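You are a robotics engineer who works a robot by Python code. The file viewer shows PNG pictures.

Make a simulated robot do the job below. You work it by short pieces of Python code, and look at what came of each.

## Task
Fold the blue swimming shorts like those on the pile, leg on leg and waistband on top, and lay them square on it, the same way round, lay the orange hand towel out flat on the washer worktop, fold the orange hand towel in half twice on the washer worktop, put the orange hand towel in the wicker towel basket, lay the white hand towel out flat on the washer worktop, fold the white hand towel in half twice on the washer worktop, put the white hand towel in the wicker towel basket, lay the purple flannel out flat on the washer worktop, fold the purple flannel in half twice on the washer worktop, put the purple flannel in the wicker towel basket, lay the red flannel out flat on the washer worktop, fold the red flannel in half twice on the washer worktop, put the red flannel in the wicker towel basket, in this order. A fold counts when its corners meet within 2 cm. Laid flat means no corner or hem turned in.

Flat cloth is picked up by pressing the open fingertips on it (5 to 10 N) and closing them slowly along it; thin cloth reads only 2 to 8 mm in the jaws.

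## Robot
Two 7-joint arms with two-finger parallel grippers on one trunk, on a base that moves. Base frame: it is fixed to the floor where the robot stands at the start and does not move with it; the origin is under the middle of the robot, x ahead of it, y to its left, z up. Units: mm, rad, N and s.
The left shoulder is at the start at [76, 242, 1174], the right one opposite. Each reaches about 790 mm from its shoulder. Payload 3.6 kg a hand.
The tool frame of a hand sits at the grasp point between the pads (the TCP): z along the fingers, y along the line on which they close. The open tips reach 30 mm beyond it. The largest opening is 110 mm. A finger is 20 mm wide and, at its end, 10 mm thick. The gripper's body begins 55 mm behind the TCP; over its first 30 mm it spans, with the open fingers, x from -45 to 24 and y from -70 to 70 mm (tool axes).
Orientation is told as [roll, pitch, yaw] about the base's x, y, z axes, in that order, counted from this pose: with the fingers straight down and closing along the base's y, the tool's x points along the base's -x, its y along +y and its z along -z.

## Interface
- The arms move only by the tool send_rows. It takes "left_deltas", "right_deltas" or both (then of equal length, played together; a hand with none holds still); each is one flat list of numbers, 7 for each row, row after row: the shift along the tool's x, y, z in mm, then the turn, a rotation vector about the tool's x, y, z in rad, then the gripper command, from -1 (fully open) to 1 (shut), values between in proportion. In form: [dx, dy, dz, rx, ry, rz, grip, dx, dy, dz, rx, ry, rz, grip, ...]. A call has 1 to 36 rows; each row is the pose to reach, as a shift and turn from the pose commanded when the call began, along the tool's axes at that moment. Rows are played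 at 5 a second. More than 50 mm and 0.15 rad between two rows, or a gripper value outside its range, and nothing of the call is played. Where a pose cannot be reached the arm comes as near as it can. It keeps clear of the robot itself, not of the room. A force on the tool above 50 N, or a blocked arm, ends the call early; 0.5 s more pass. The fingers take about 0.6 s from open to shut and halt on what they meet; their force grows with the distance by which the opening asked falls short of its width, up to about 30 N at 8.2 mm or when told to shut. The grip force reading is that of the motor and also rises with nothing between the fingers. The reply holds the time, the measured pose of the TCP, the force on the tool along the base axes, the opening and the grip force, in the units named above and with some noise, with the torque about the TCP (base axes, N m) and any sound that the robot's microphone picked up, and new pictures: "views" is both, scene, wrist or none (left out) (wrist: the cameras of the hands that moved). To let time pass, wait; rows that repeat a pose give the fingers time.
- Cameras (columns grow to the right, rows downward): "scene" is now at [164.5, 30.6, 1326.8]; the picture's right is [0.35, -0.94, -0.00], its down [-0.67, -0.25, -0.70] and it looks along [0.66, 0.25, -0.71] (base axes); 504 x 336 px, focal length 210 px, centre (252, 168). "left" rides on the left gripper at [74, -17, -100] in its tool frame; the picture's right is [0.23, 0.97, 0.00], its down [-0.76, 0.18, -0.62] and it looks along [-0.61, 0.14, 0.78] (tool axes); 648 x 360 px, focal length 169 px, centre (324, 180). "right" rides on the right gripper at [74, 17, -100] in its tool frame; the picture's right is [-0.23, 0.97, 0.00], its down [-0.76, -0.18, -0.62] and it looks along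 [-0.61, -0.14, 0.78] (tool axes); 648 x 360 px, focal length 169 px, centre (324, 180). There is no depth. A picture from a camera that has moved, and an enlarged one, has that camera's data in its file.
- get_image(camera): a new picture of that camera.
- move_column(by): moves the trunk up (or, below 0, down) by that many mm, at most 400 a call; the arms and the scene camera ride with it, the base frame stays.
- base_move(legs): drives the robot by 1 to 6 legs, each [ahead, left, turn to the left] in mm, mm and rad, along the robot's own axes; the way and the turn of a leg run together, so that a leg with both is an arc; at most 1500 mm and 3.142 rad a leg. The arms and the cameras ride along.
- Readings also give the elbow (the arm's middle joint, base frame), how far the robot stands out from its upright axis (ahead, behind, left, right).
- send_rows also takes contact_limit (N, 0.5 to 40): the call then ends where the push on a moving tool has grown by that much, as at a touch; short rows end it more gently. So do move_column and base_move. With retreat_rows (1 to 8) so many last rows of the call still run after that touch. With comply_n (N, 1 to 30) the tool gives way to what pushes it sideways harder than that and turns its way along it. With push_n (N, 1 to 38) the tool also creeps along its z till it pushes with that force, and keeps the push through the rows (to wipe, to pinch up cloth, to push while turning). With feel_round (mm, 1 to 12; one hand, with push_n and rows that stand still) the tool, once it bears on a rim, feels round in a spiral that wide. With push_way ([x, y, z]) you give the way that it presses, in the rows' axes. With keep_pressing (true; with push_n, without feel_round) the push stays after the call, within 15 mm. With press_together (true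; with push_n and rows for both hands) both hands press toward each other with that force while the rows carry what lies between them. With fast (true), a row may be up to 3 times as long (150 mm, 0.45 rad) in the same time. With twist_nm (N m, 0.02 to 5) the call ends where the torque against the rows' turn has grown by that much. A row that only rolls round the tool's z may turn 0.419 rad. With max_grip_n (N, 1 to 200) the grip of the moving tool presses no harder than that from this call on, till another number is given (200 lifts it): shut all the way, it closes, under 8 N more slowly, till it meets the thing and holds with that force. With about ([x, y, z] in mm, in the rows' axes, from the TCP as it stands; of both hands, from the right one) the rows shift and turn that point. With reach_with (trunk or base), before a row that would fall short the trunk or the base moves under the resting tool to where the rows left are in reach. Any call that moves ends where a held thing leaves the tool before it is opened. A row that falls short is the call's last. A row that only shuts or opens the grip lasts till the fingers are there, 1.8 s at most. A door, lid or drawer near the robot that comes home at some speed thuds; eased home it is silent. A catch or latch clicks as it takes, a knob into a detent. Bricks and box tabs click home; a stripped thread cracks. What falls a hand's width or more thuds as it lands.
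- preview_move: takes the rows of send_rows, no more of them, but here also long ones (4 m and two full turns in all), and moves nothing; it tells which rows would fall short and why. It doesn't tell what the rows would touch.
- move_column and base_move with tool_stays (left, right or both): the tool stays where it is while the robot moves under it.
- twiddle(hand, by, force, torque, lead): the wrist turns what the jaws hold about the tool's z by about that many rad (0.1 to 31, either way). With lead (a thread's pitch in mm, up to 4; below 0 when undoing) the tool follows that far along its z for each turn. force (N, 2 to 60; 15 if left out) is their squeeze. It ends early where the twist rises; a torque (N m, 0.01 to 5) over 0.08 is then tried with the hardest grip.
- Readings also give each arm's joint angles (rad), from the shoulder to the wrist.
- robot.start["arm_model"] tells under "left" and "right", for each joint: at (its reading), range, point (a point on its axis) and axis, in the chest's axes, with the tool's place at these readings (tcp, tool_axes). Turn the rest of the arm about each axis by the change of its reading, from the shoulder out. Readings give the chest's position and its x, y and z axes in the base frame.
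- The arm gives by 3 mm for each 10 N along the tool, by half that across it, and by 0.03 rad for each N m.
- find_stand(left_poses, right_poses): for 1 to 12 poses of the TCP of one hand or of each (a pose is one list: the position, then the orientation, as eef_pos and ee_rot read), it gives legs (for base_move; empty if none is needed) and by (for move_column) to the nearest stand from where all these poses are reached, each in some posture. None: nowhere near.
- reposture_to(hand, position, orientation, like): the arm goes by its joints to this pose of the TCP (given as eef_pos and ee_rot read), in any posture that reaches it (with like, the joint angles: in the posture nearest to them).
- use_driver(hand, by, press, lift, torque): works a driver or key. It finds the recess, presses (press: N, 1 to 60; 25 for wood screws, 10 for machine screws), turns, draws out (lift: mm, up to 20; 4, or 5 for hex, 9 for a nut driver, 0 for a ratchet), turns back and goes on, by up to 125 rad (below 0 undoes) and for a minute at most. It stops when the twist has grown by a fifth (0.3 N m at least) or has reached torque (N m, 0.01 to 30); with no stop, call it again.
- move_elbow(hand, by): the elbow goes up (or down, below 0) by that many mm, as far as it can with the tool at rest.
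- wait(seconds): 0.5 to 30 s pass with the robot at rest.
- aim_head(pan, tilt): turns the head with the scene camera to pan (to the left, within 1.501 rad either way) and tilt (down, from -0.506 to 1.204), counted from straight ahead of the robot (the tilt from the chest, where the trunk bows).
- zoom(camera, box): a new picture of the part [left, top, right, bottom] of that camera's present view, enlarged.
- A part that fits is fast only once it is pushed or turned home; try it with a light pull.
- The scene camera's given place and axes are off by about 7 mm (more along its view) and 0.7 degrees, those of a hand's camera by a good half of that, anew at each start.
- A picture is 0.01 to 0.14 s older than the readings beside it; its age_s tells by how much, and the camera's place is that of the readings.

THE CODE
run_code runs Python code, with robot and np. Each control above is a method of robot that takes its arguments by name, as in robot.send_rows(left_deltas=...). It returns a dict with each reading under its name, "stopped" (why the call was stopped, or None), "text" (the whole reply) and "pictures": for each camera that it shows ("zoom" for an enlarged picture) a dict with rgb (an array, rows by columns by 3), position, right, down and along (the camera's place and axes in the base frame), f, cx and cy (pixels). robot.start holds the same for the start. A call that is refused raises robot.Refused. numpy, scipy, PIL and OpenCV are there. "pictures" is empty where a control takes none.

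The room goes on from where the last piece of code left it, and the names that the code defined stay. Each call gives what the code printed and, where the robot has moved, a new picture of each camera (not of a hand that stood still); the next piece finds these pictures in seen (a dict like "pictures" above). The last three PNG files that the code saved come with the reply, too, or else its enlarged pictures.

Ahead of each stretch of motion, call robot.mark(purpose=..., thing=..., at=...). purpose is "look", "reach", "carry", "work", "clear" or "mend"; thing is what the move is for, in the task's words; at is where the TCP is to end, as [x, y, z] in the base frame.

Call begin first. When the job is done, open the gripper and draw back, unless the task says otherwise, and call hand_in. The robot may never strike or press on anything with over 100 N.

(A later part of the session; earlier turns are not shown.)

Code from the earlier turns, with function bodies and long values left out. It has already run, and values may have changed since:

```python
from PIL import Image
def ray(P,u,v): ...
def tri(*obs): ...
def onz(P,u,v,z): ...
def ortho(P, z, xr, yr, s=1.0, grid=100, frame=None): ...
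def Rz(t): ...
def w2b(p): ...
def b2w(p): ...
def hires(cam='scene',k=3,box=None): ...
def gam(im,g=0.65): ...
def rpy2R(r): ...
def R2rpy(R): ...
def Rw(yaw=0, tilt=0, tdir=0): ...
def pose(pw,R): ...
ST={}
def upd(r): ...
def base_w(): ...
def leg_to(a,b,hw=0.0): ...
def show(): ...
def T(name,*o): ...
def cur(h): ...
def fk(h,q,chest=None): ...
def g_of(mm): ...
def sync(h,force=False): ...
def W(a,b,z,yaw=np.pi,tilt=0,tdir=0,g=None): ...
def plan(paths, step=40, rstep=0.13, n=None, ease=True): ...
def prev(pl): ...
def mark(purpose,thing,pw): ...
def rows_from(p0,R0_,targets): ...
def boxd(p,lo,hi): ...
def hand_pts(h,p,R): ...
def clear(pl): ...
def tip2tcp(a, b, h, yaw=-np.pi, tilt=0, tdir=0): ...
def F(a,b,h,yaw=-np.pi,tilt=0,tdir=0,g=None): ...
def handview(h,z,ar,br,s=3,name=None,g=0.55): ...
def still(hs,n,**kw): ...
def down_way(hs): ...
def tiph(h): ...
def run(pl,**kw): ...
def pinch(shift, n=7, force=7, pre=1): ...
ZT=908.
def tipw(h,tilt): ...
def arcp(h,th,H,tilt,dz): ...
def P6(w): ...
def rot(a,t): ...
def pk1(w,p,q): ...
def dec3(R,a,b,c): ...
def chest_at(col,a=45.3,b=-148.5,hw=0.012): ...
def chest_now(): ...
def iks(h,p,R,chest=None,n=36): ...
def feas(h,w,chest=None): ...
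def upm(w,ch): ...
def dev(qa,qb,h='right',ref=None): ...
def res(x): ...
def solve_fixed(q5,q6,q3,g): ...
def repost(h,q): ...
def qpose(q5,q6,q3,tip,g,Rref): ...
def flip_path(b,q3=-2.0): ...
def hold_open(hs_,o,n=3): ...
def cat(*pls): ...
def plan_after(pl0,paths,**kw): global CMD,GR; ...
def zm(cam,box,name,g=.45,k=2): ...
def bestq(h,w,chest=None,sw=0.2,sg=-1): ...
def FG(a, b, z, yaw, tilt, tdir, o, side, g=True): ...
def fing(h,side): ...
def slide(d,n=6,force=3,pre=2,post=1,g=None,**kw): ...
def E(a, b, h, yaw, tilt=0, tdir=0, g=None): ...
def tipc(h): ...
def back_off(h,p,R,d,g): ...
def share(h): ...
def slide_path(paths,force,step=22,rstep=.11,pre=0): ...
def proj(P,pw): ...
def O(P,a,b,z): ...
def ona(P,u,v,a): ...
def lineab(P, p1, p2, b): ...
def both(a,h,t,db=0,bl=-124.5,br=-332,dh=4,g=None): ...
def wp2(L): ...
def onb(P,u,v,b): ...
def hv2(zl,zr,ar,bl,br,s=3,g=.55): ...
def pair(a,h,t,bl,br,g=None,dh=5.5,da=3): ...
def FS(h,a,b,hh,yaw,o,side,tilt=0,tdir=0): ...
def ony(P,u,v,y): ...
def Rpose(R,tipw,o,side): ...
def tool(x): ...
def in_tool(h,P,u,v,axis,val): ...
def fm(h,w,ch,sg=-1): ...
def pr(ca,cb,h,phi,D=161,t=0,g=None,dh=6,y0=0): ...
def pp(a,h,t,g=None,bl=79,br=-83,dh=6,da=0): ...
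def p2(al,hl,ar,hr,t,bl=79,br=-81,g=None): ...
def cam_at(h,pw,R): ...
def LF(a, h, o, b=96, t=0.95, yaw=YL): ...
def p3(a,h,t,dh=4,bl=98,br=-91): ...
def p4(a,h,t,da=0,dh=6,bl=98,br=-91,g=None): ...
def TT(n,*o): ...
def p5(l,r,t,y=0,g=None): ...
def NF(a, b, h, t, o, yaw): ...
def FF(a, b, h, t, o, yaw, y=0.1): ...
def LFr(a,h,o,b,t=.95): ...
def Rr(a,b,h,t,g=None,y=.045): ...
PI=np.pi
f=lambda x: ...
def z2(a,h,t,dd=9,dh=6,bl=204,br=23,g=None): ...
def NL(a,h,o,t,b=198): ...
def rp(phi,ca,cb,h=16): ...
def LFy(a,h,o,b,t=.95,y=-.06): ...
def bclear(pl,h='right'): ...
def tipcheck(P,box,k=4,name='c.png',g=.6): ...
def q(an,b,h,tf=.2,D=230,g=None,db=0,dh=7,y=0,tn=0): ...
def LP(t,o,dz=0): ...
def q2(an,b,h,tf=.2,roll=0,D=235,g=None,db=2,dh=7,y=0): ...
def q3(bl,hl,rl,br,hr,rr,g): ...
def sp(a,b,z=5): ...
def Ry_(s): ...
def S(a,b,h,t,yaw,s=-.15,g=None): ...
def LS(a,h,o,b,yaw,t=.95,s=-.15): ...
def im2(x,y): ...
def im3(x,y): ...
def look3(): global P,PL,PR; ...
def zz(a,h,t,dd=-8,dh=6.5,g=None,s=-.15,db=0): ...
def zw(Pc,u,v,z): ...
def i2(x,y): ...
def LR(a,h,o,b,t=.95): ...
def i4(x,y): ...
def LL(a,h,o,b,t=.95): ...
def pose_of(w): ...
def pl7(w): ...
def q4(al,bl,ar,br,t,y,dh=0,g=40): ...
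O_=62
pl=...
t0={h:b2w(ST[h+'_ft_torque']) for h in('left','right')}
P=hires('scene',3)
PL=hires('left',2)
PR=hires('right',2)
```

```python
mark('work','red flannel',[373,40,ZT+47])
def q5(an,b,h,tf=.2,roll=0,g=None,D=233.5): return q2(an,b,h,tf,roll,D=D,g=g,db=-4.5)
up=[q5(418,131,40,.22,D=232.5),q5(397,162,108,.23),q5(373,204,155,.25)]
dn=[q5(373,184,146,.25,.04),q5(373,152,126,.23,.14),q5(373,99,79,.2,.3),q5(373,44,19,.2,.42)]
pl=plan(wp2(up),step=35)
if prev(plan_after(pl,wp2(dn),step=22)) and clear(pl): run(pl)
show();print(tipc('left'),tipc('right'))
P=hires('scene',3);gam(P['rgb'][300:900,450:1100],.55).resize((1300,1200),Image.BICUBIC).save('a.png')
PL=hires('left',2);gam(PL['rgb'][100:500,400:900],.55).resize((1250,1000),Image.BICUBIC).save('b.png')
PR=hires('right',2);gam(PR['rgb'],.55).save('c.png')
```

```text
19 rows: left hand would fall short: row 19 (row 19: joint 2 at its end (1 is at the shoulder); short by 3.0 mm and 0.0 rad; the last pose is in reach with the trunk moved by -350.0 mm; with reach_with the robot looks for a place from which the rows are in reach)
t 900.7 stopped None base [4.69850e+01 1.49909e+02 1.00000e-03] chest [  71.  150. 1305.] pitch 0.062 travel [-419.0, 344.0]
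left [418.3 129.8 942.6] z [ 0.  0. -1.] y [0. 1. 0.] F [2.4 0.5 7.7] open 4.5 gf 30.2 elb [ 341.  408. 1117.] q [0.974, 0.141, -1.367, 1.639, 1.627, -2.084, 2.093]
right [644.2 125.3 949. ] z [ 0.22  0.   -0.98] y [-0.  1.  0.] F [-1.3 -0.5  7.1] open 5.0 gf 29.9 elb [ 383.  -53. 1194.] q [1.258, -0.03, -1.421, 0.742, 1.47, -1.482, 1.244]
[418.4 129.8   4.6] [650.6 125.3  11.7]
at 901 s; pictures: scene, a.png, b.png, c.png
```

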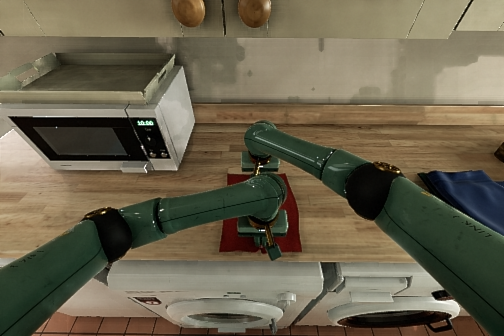

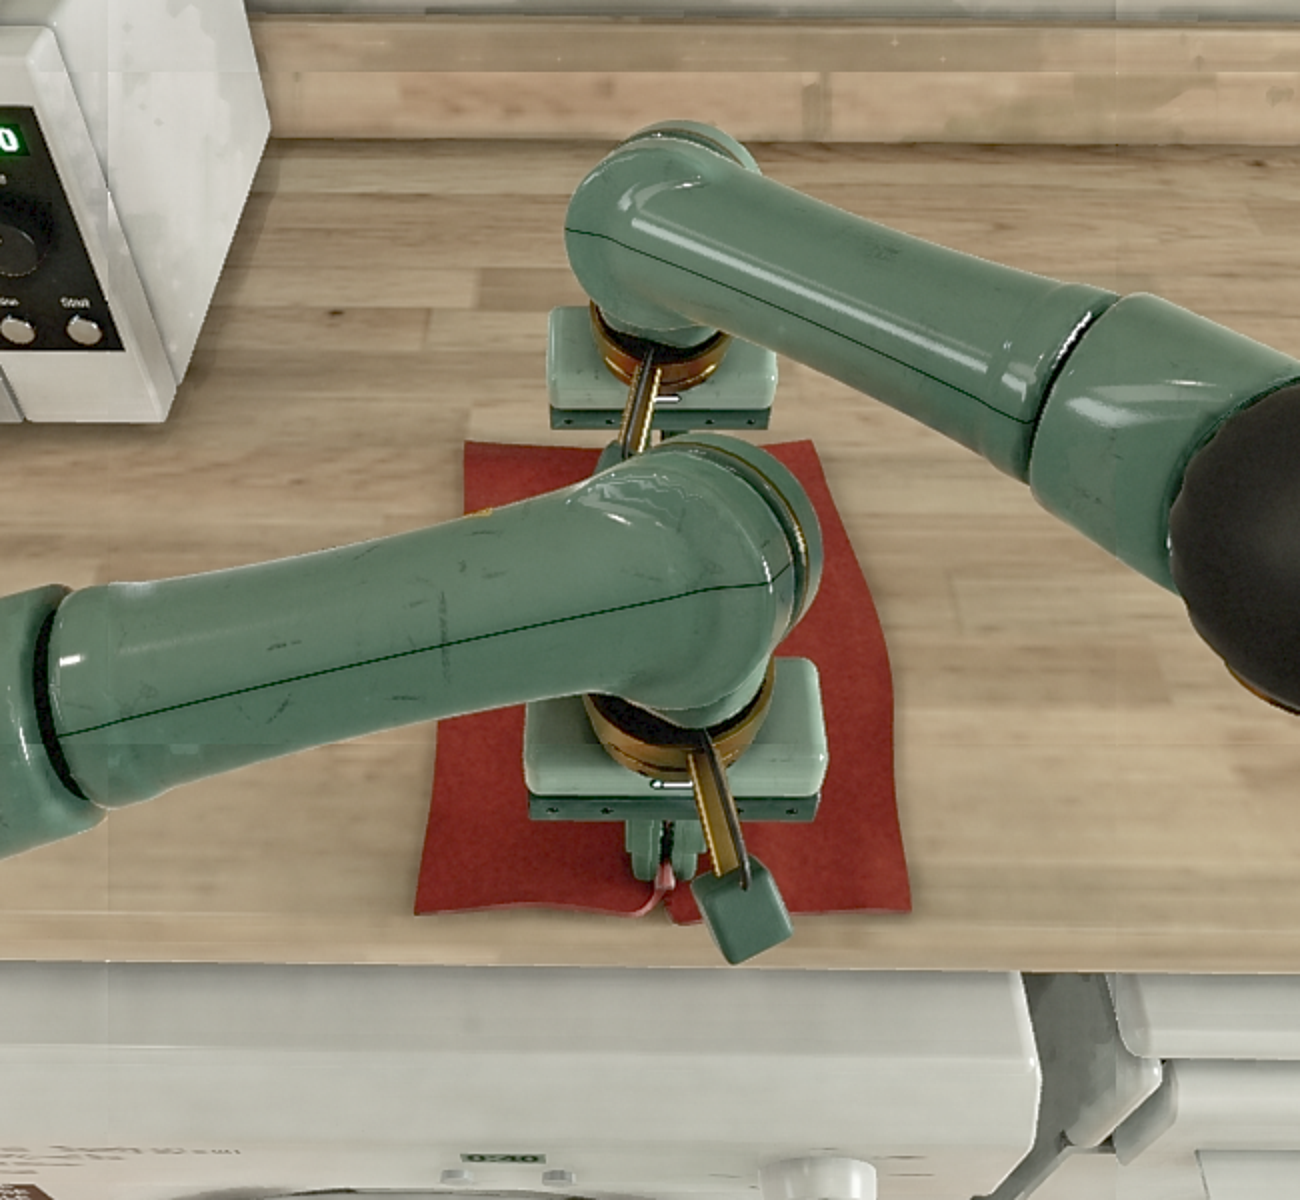

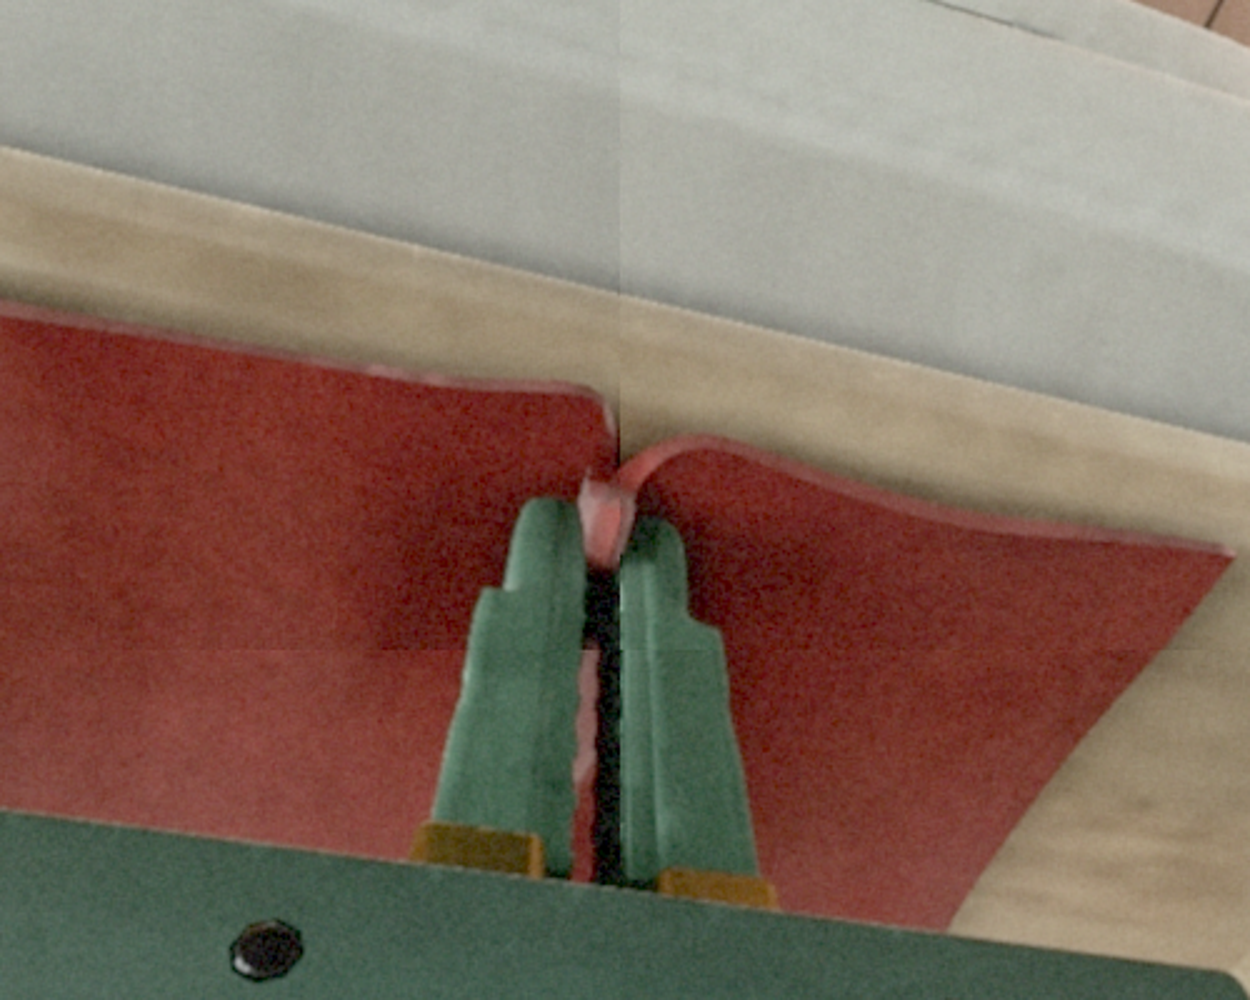

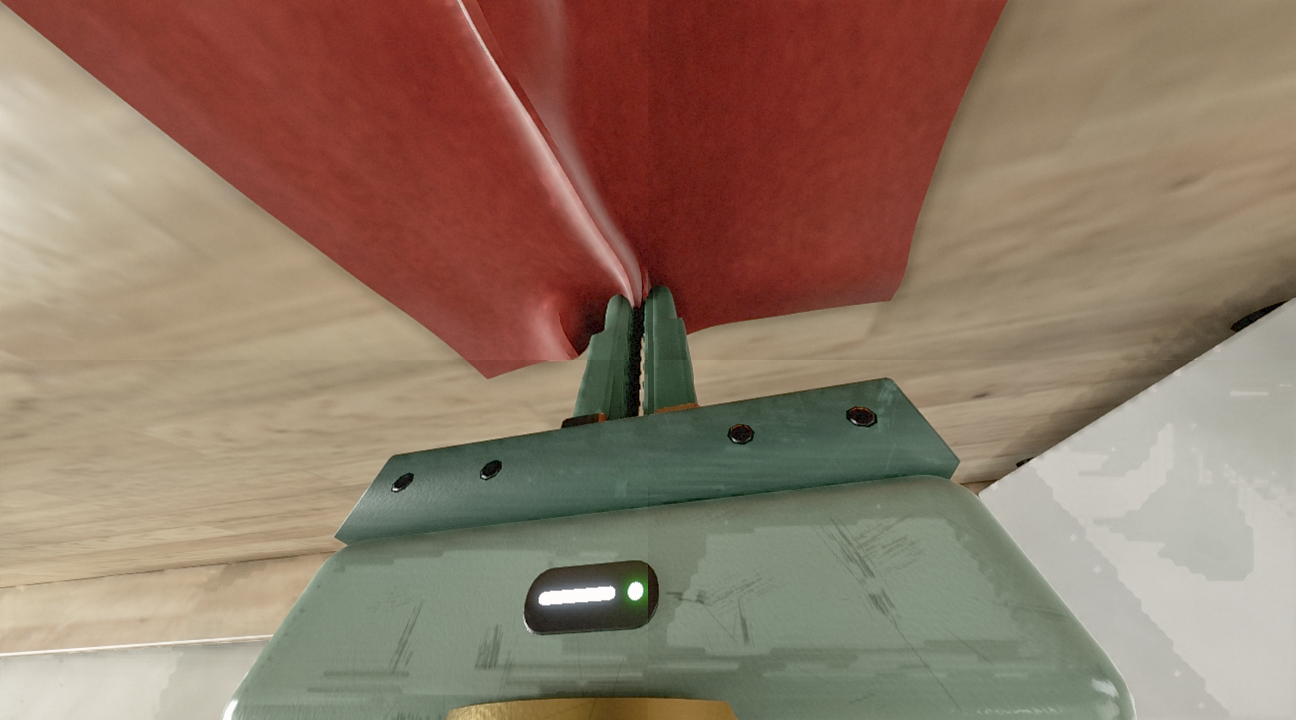

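```python
up=[q5(418,131,40,.22,D=232.5),q5(397,165,108,.23),q5(373,212,155,.25)]
dn=[q5(373,192,146,.25,.04),q5(373,160,126,.23,.14),q5(373,107,79,.2,.28),q5(373,54,19,.2,.38)]
pl=plan(wp2(up),step=35)
if prev(plan_after(pl,wp2(dn),step=22)) and clear(pl):
    run(pl)
    show();print(tipc('left'),tipc('right'))
    P=hires('scene',3);gam(P['rgb'][300:900,450:1100],.55).resize((1300,1200),Image.BICUBIC).save('a.png')
    PL=hires('left',2);gam(PL['rgb'][100:500,400:900],.55).resize((1250,1000),Image.BICUBIC).save('b.png')
    PR=hires('right',2);gam(PR['rgb'],.55).save('c.png')
```

```text
19 rows: every row is in reach
clearances {('right', 'knobs'): 48, 'hands': 44}
t 902.7 stopped None base [4.69850e+01 1.49909e+02 1.00000e-03] chest [  72.  150. 1305.] pitch 0.063 travel [-419.0, 344.0]
left [ 373.4  211.5 1090.7] z [-0.  0. -1.] y [0. 1. 0.] F [ 0.9 -0.3  0.1] open 4.4 gf 29.4 elb [ 376.  496. 1228.] q [1.354, 0.428, -1.374, 2.157, 2.192, -2.22, 2.475]
right [ 600.2  206.7 1096.4] z [ 0.25  0.   -0.97] y [-0.  1.  0.] F [ 0.4 -0.2  0.2] open 4.6 gf 29.7 elb [ 397.  -37. 1259.] q [1.47, -0.084, -1.368, 1.044, 1.705, -1.892, 1.696]
[373.2 211.6 152.7] [607.5 206.8 159.3]
at 904 s; pictures: scene, right, left, a.png, b.png, c.png
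```

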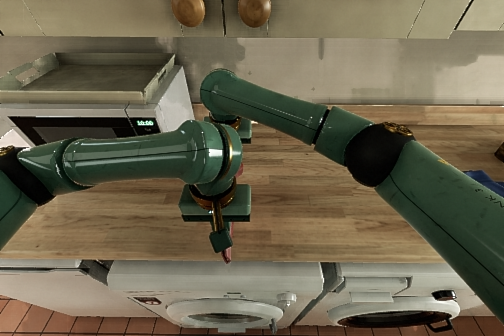

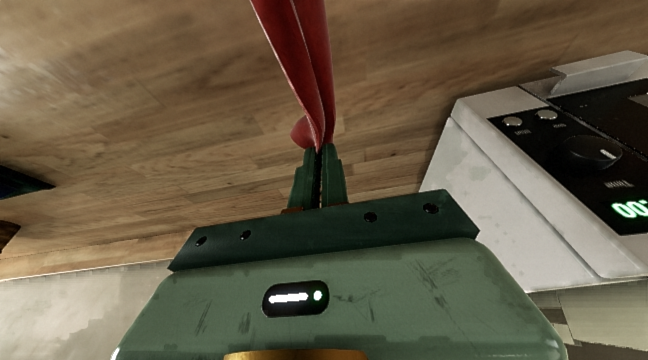

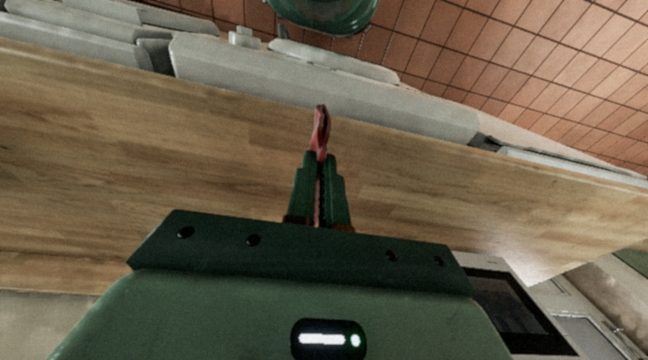

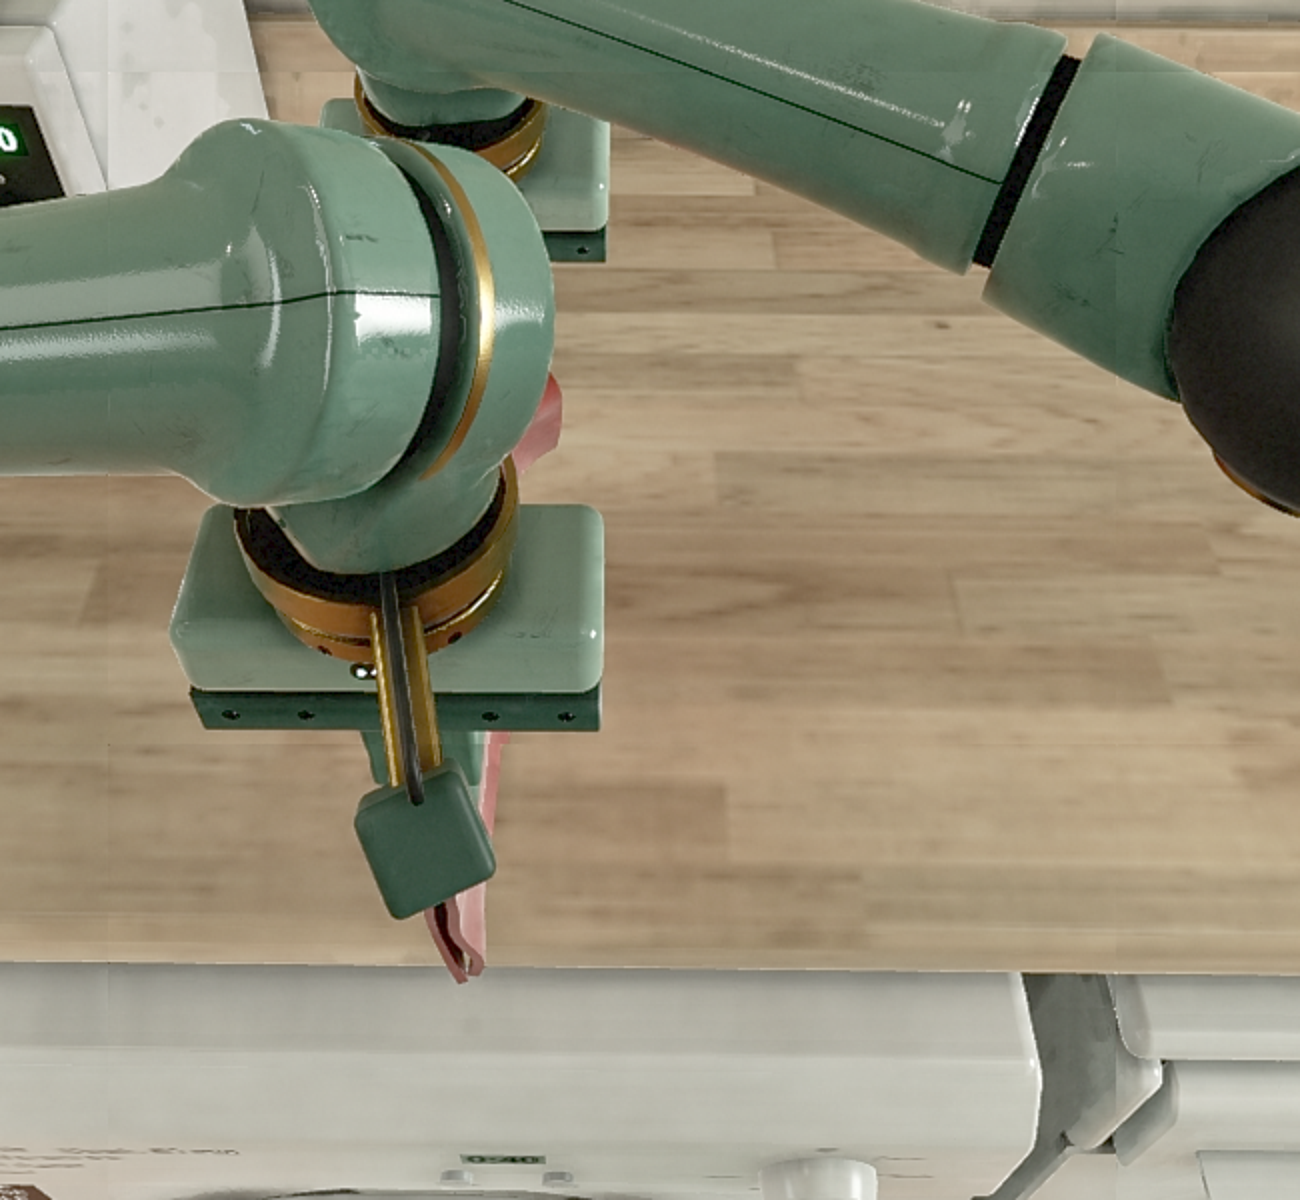

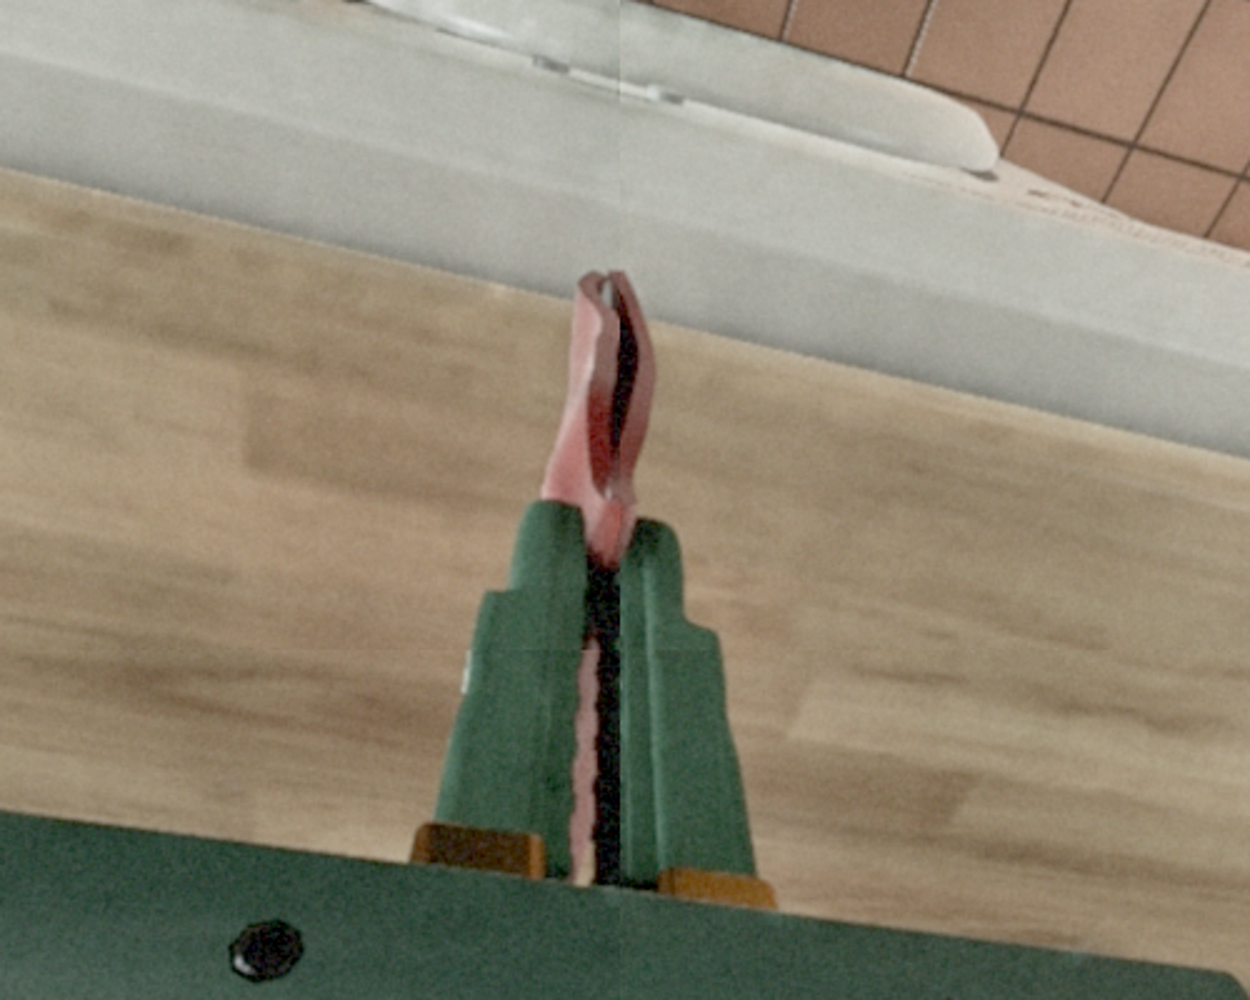

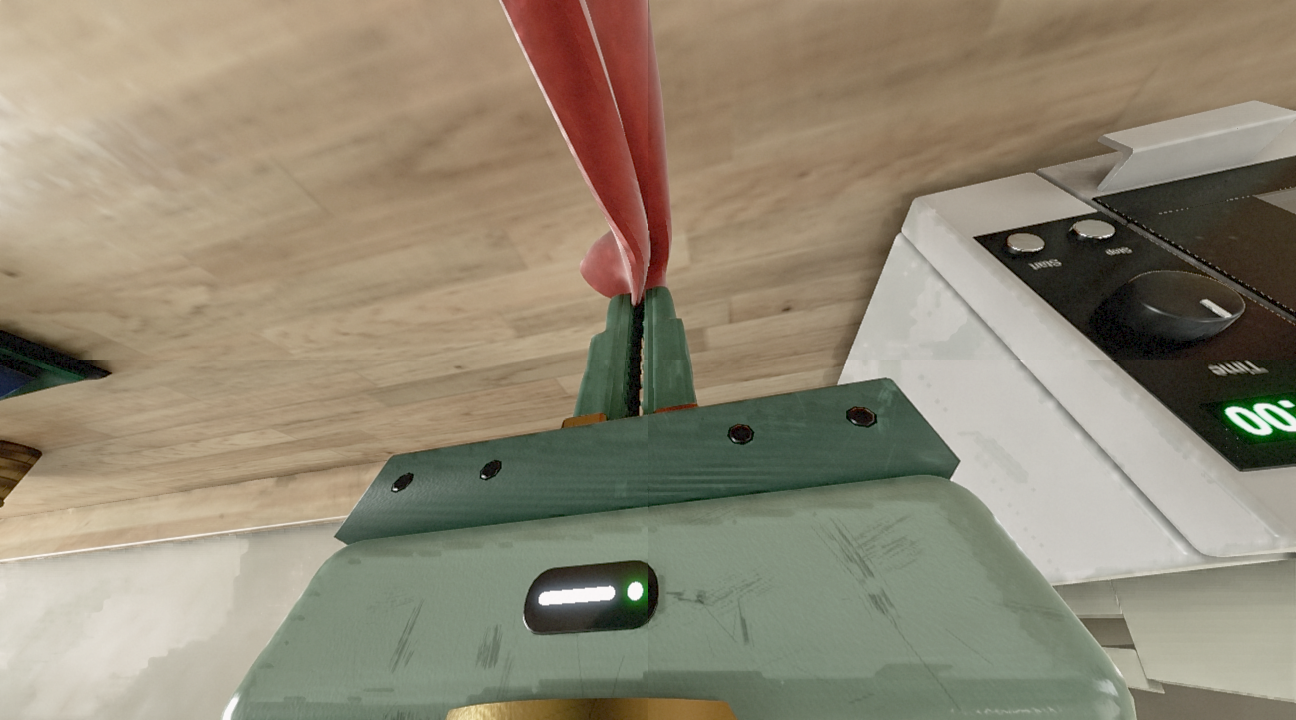

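```python
ZR=zm('right',[270,100,350,165],'c.png',g=.5,k=2)
ZS=zm('scene',[225,150,260,185],'a.png',g=.5,k=2)
TT('near corners',(P,450+465/2,300+980/2),(PL,400+610/2.5,100+272/2.5))
```

```text
near corners [363.2 208.2  26. ] [2.2 2.2]
at 904 s; pictures: c.png, a.png
```

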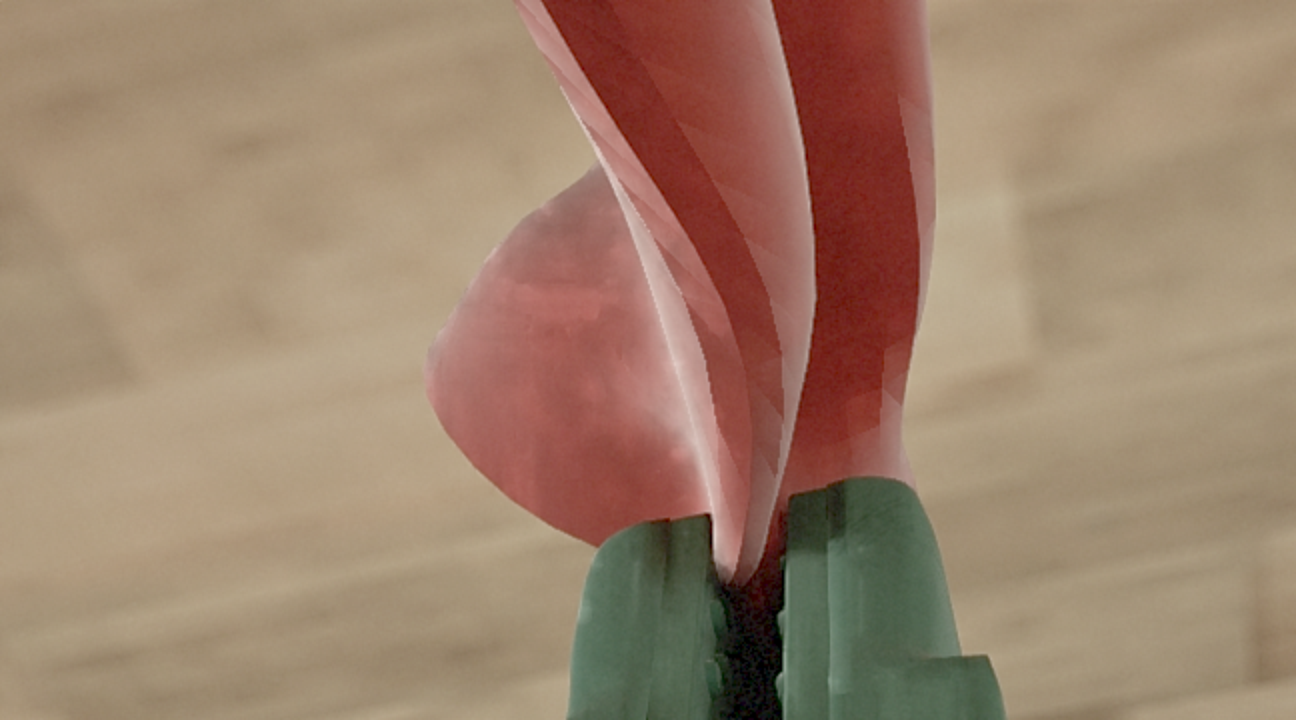

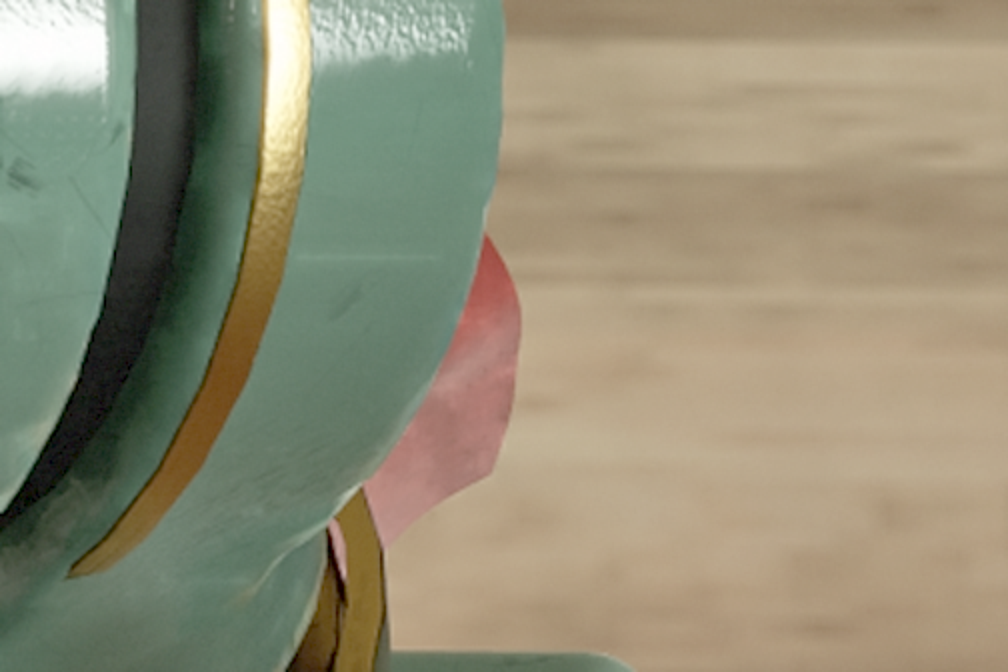

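```python
dn=[q5(380,192,146,.25,.04),q5(381,160,126,.23,.14),q5(377,107,79,.2,.28),q5(373,54,19,.2,.38)]
pl=plan(wp2(dn),step=22)
if prev(pl) and clear(pl): run(pl)
show();print(tipc('left'),tipc('right'))
P=hires('scene',3);gam(ortho(P,ZT+5,(330,680),(-30,250),s=3,grid=50,frame=w2b),.55).save('a.png')
PL=hires('left',2);gam(PL['rgb'][100:500,400:900],.55).resize((1250,1000),Image.BICUBIC).save('b.png')
PR=hires('right',2);gam(PR['rgb'],.55).save('c.png')
```

```text
12 rows: every row is in reach
clearances {('right', 'knobs'): 48, 'hands': 44}
t 907.2 stopped None base [4.69850e+01 1.49909e+02 1.00000e-03] chest [  72.  150. 1305.] pitch 0.063 travel [-419.0, 344.0]
left [372.6  43.  952.1] z [-0.    0.37 -0.93] y [-0.    0.93  0.37] F [0.7 0.2 1. ] open 4.3 gf 30.0 elb [ 344.  257. 1178.] q [1.182, -0.354, -1.695, 1.159, 2.002, -2.295, 2.402]
right [601.5  37.4 958.9] z [ 0.2   0.37 -0.91] y [-0.04  0.93  0.37] F [ 1.1 -0.1  2.2] open 4.6 gf 29.6 elb [ 339. -215. 1156.] q [1.052, 0.492, -1.185, 1.349, 1.578, -1.328, 1.11]
[372.6  54.1  16.2] [607.4  48.5  23.7]
at 907 s; pictures: scene, right, left, a.png, b.png, c.png
```

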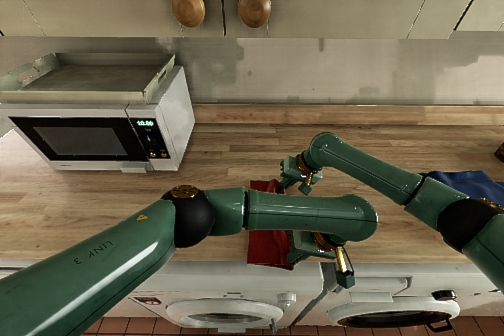

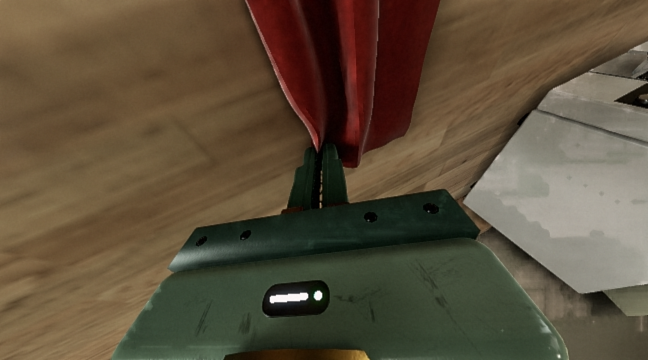

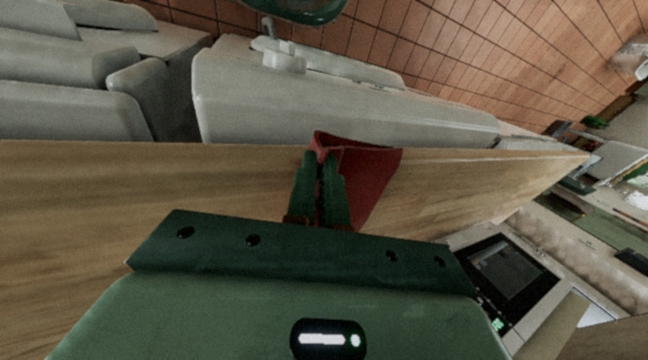

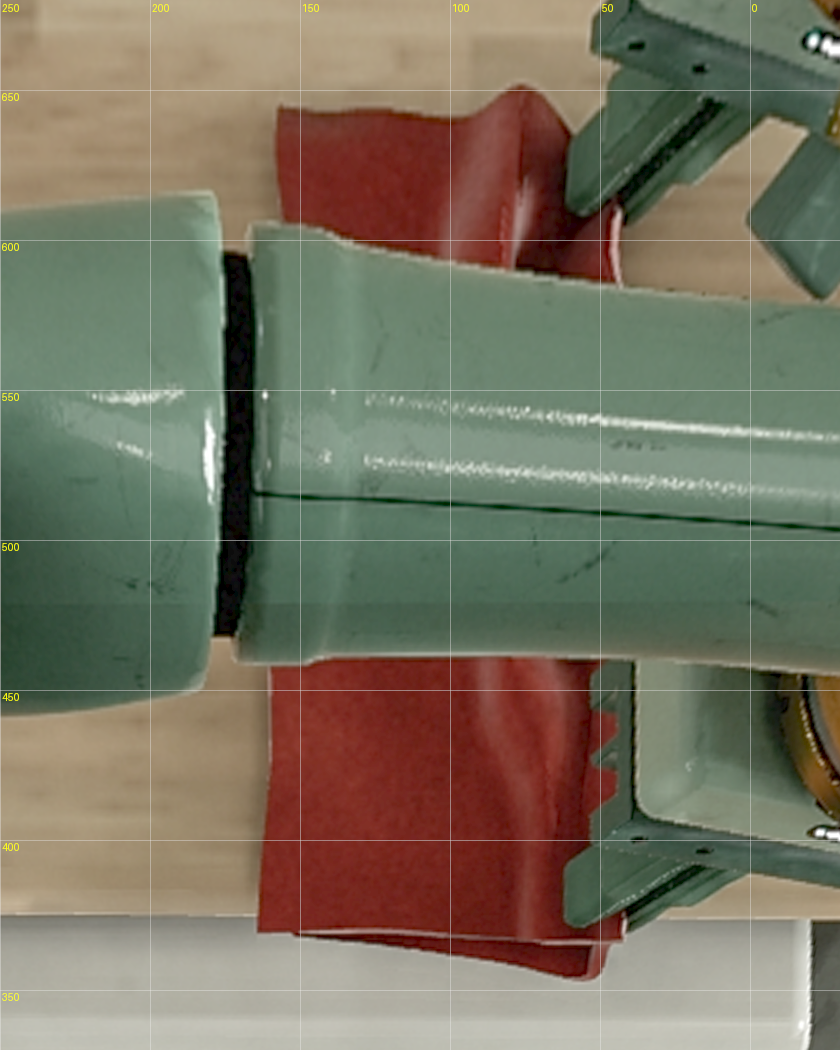

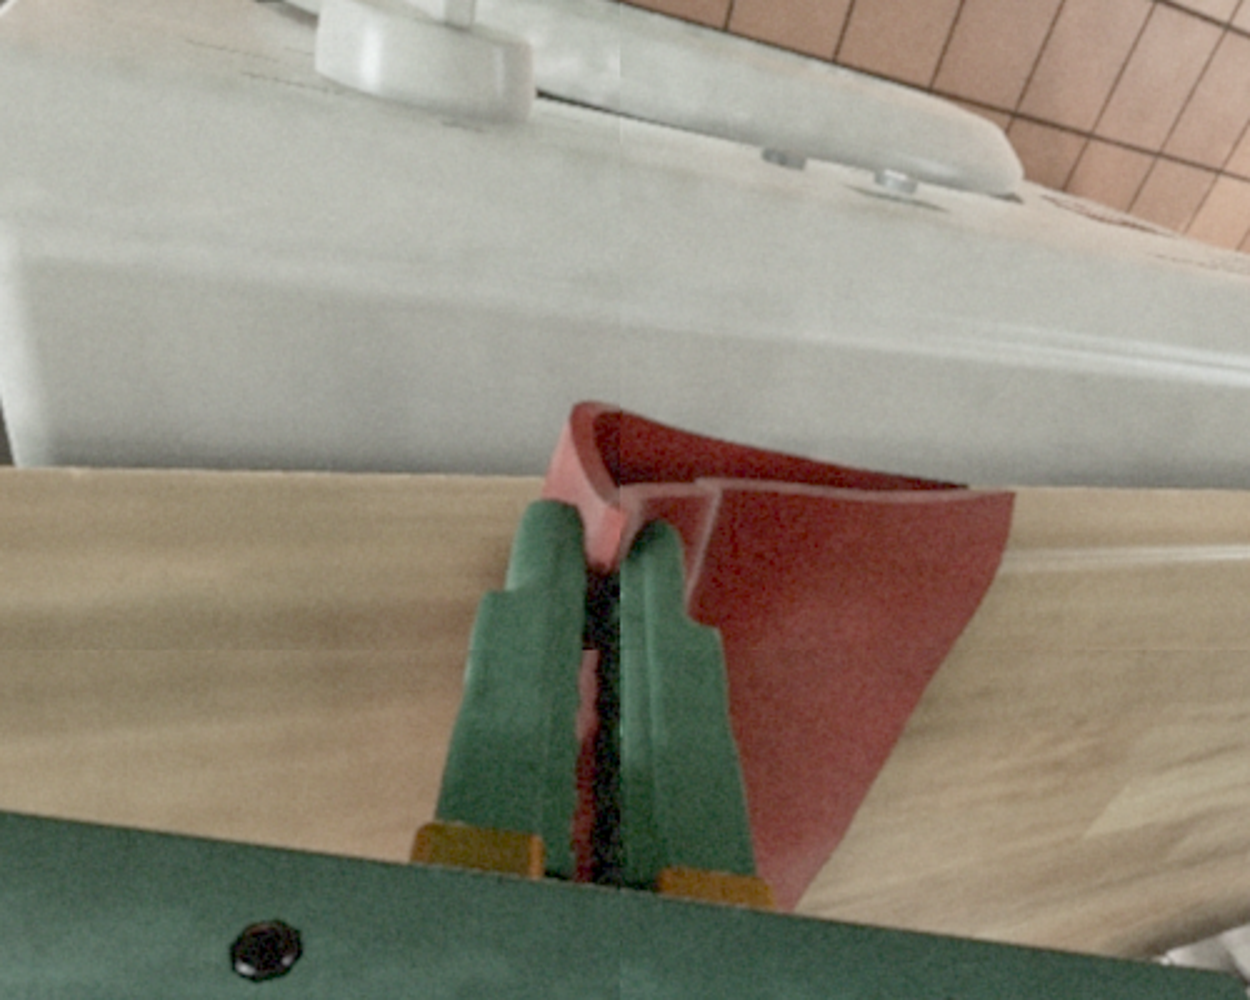

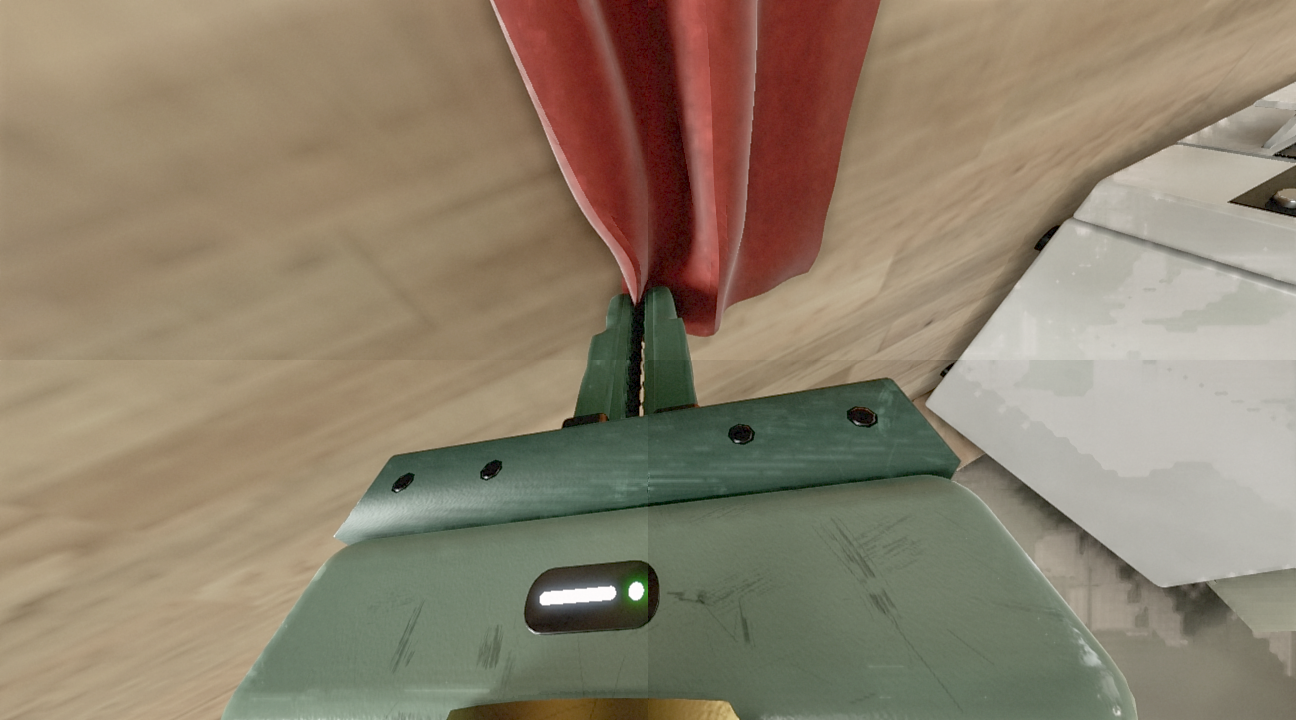

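```python
pl=plan(wp2([q5(371,34,21,.2,.24)]),step=8)
if prev(pl) and clear(pl): run(pl)
show();print(tipc('left'),tipc('right'))
P=hires('scene',3);gam(ortho(P,ZT+5,(330,680),(-30,250),s=3,grid=50,frame=w2b),.55).save('a.png')
PL=hires('left',2);gam(PL['rgb'][100:500,400:900],.55).resize((1250,1000),Image.BICUBIC).save('b.png')
PR=hires('right',2);gam(PR['rgb'],.55).save('c.png')
```

```text
4 rows: every row is in reach
clearances {'hands': 50}
t 908.9 stopped None base [4.69850e+01 1.49909e+02 1.00000e-03] chest [  72.  150. 1305.] pitch 0.063 travel [-419.0, 344.0]
left [370.6  27.  955.4] z [-0.    0.24 -0.97] y [0.   0.97 0.24] F [ 0.7 -0.2  0.5] open 4.3 gf 30.1 elb [ 346.  269. 1170.] q [1.152, -0.314, -1.627, 1.237, 1.88, -2.19, 2.342]
right [599.5  21.6 962. ] z [ 0.2   0.24 -0.95] y [-0.02  0.97  0.24] F [0.3 0.  1.8] open 4.6 gf 30.4 elb [ 345. -215. 1167.] q [1.101, 0.496, -1.243, 1.379, 1.538, -1.44, 1.229]
[370.5  34.2  18.3] [605.6  28.8  25.5]
at 909 s; pictures: scene, right, left, a.png, b.png, c.png
```

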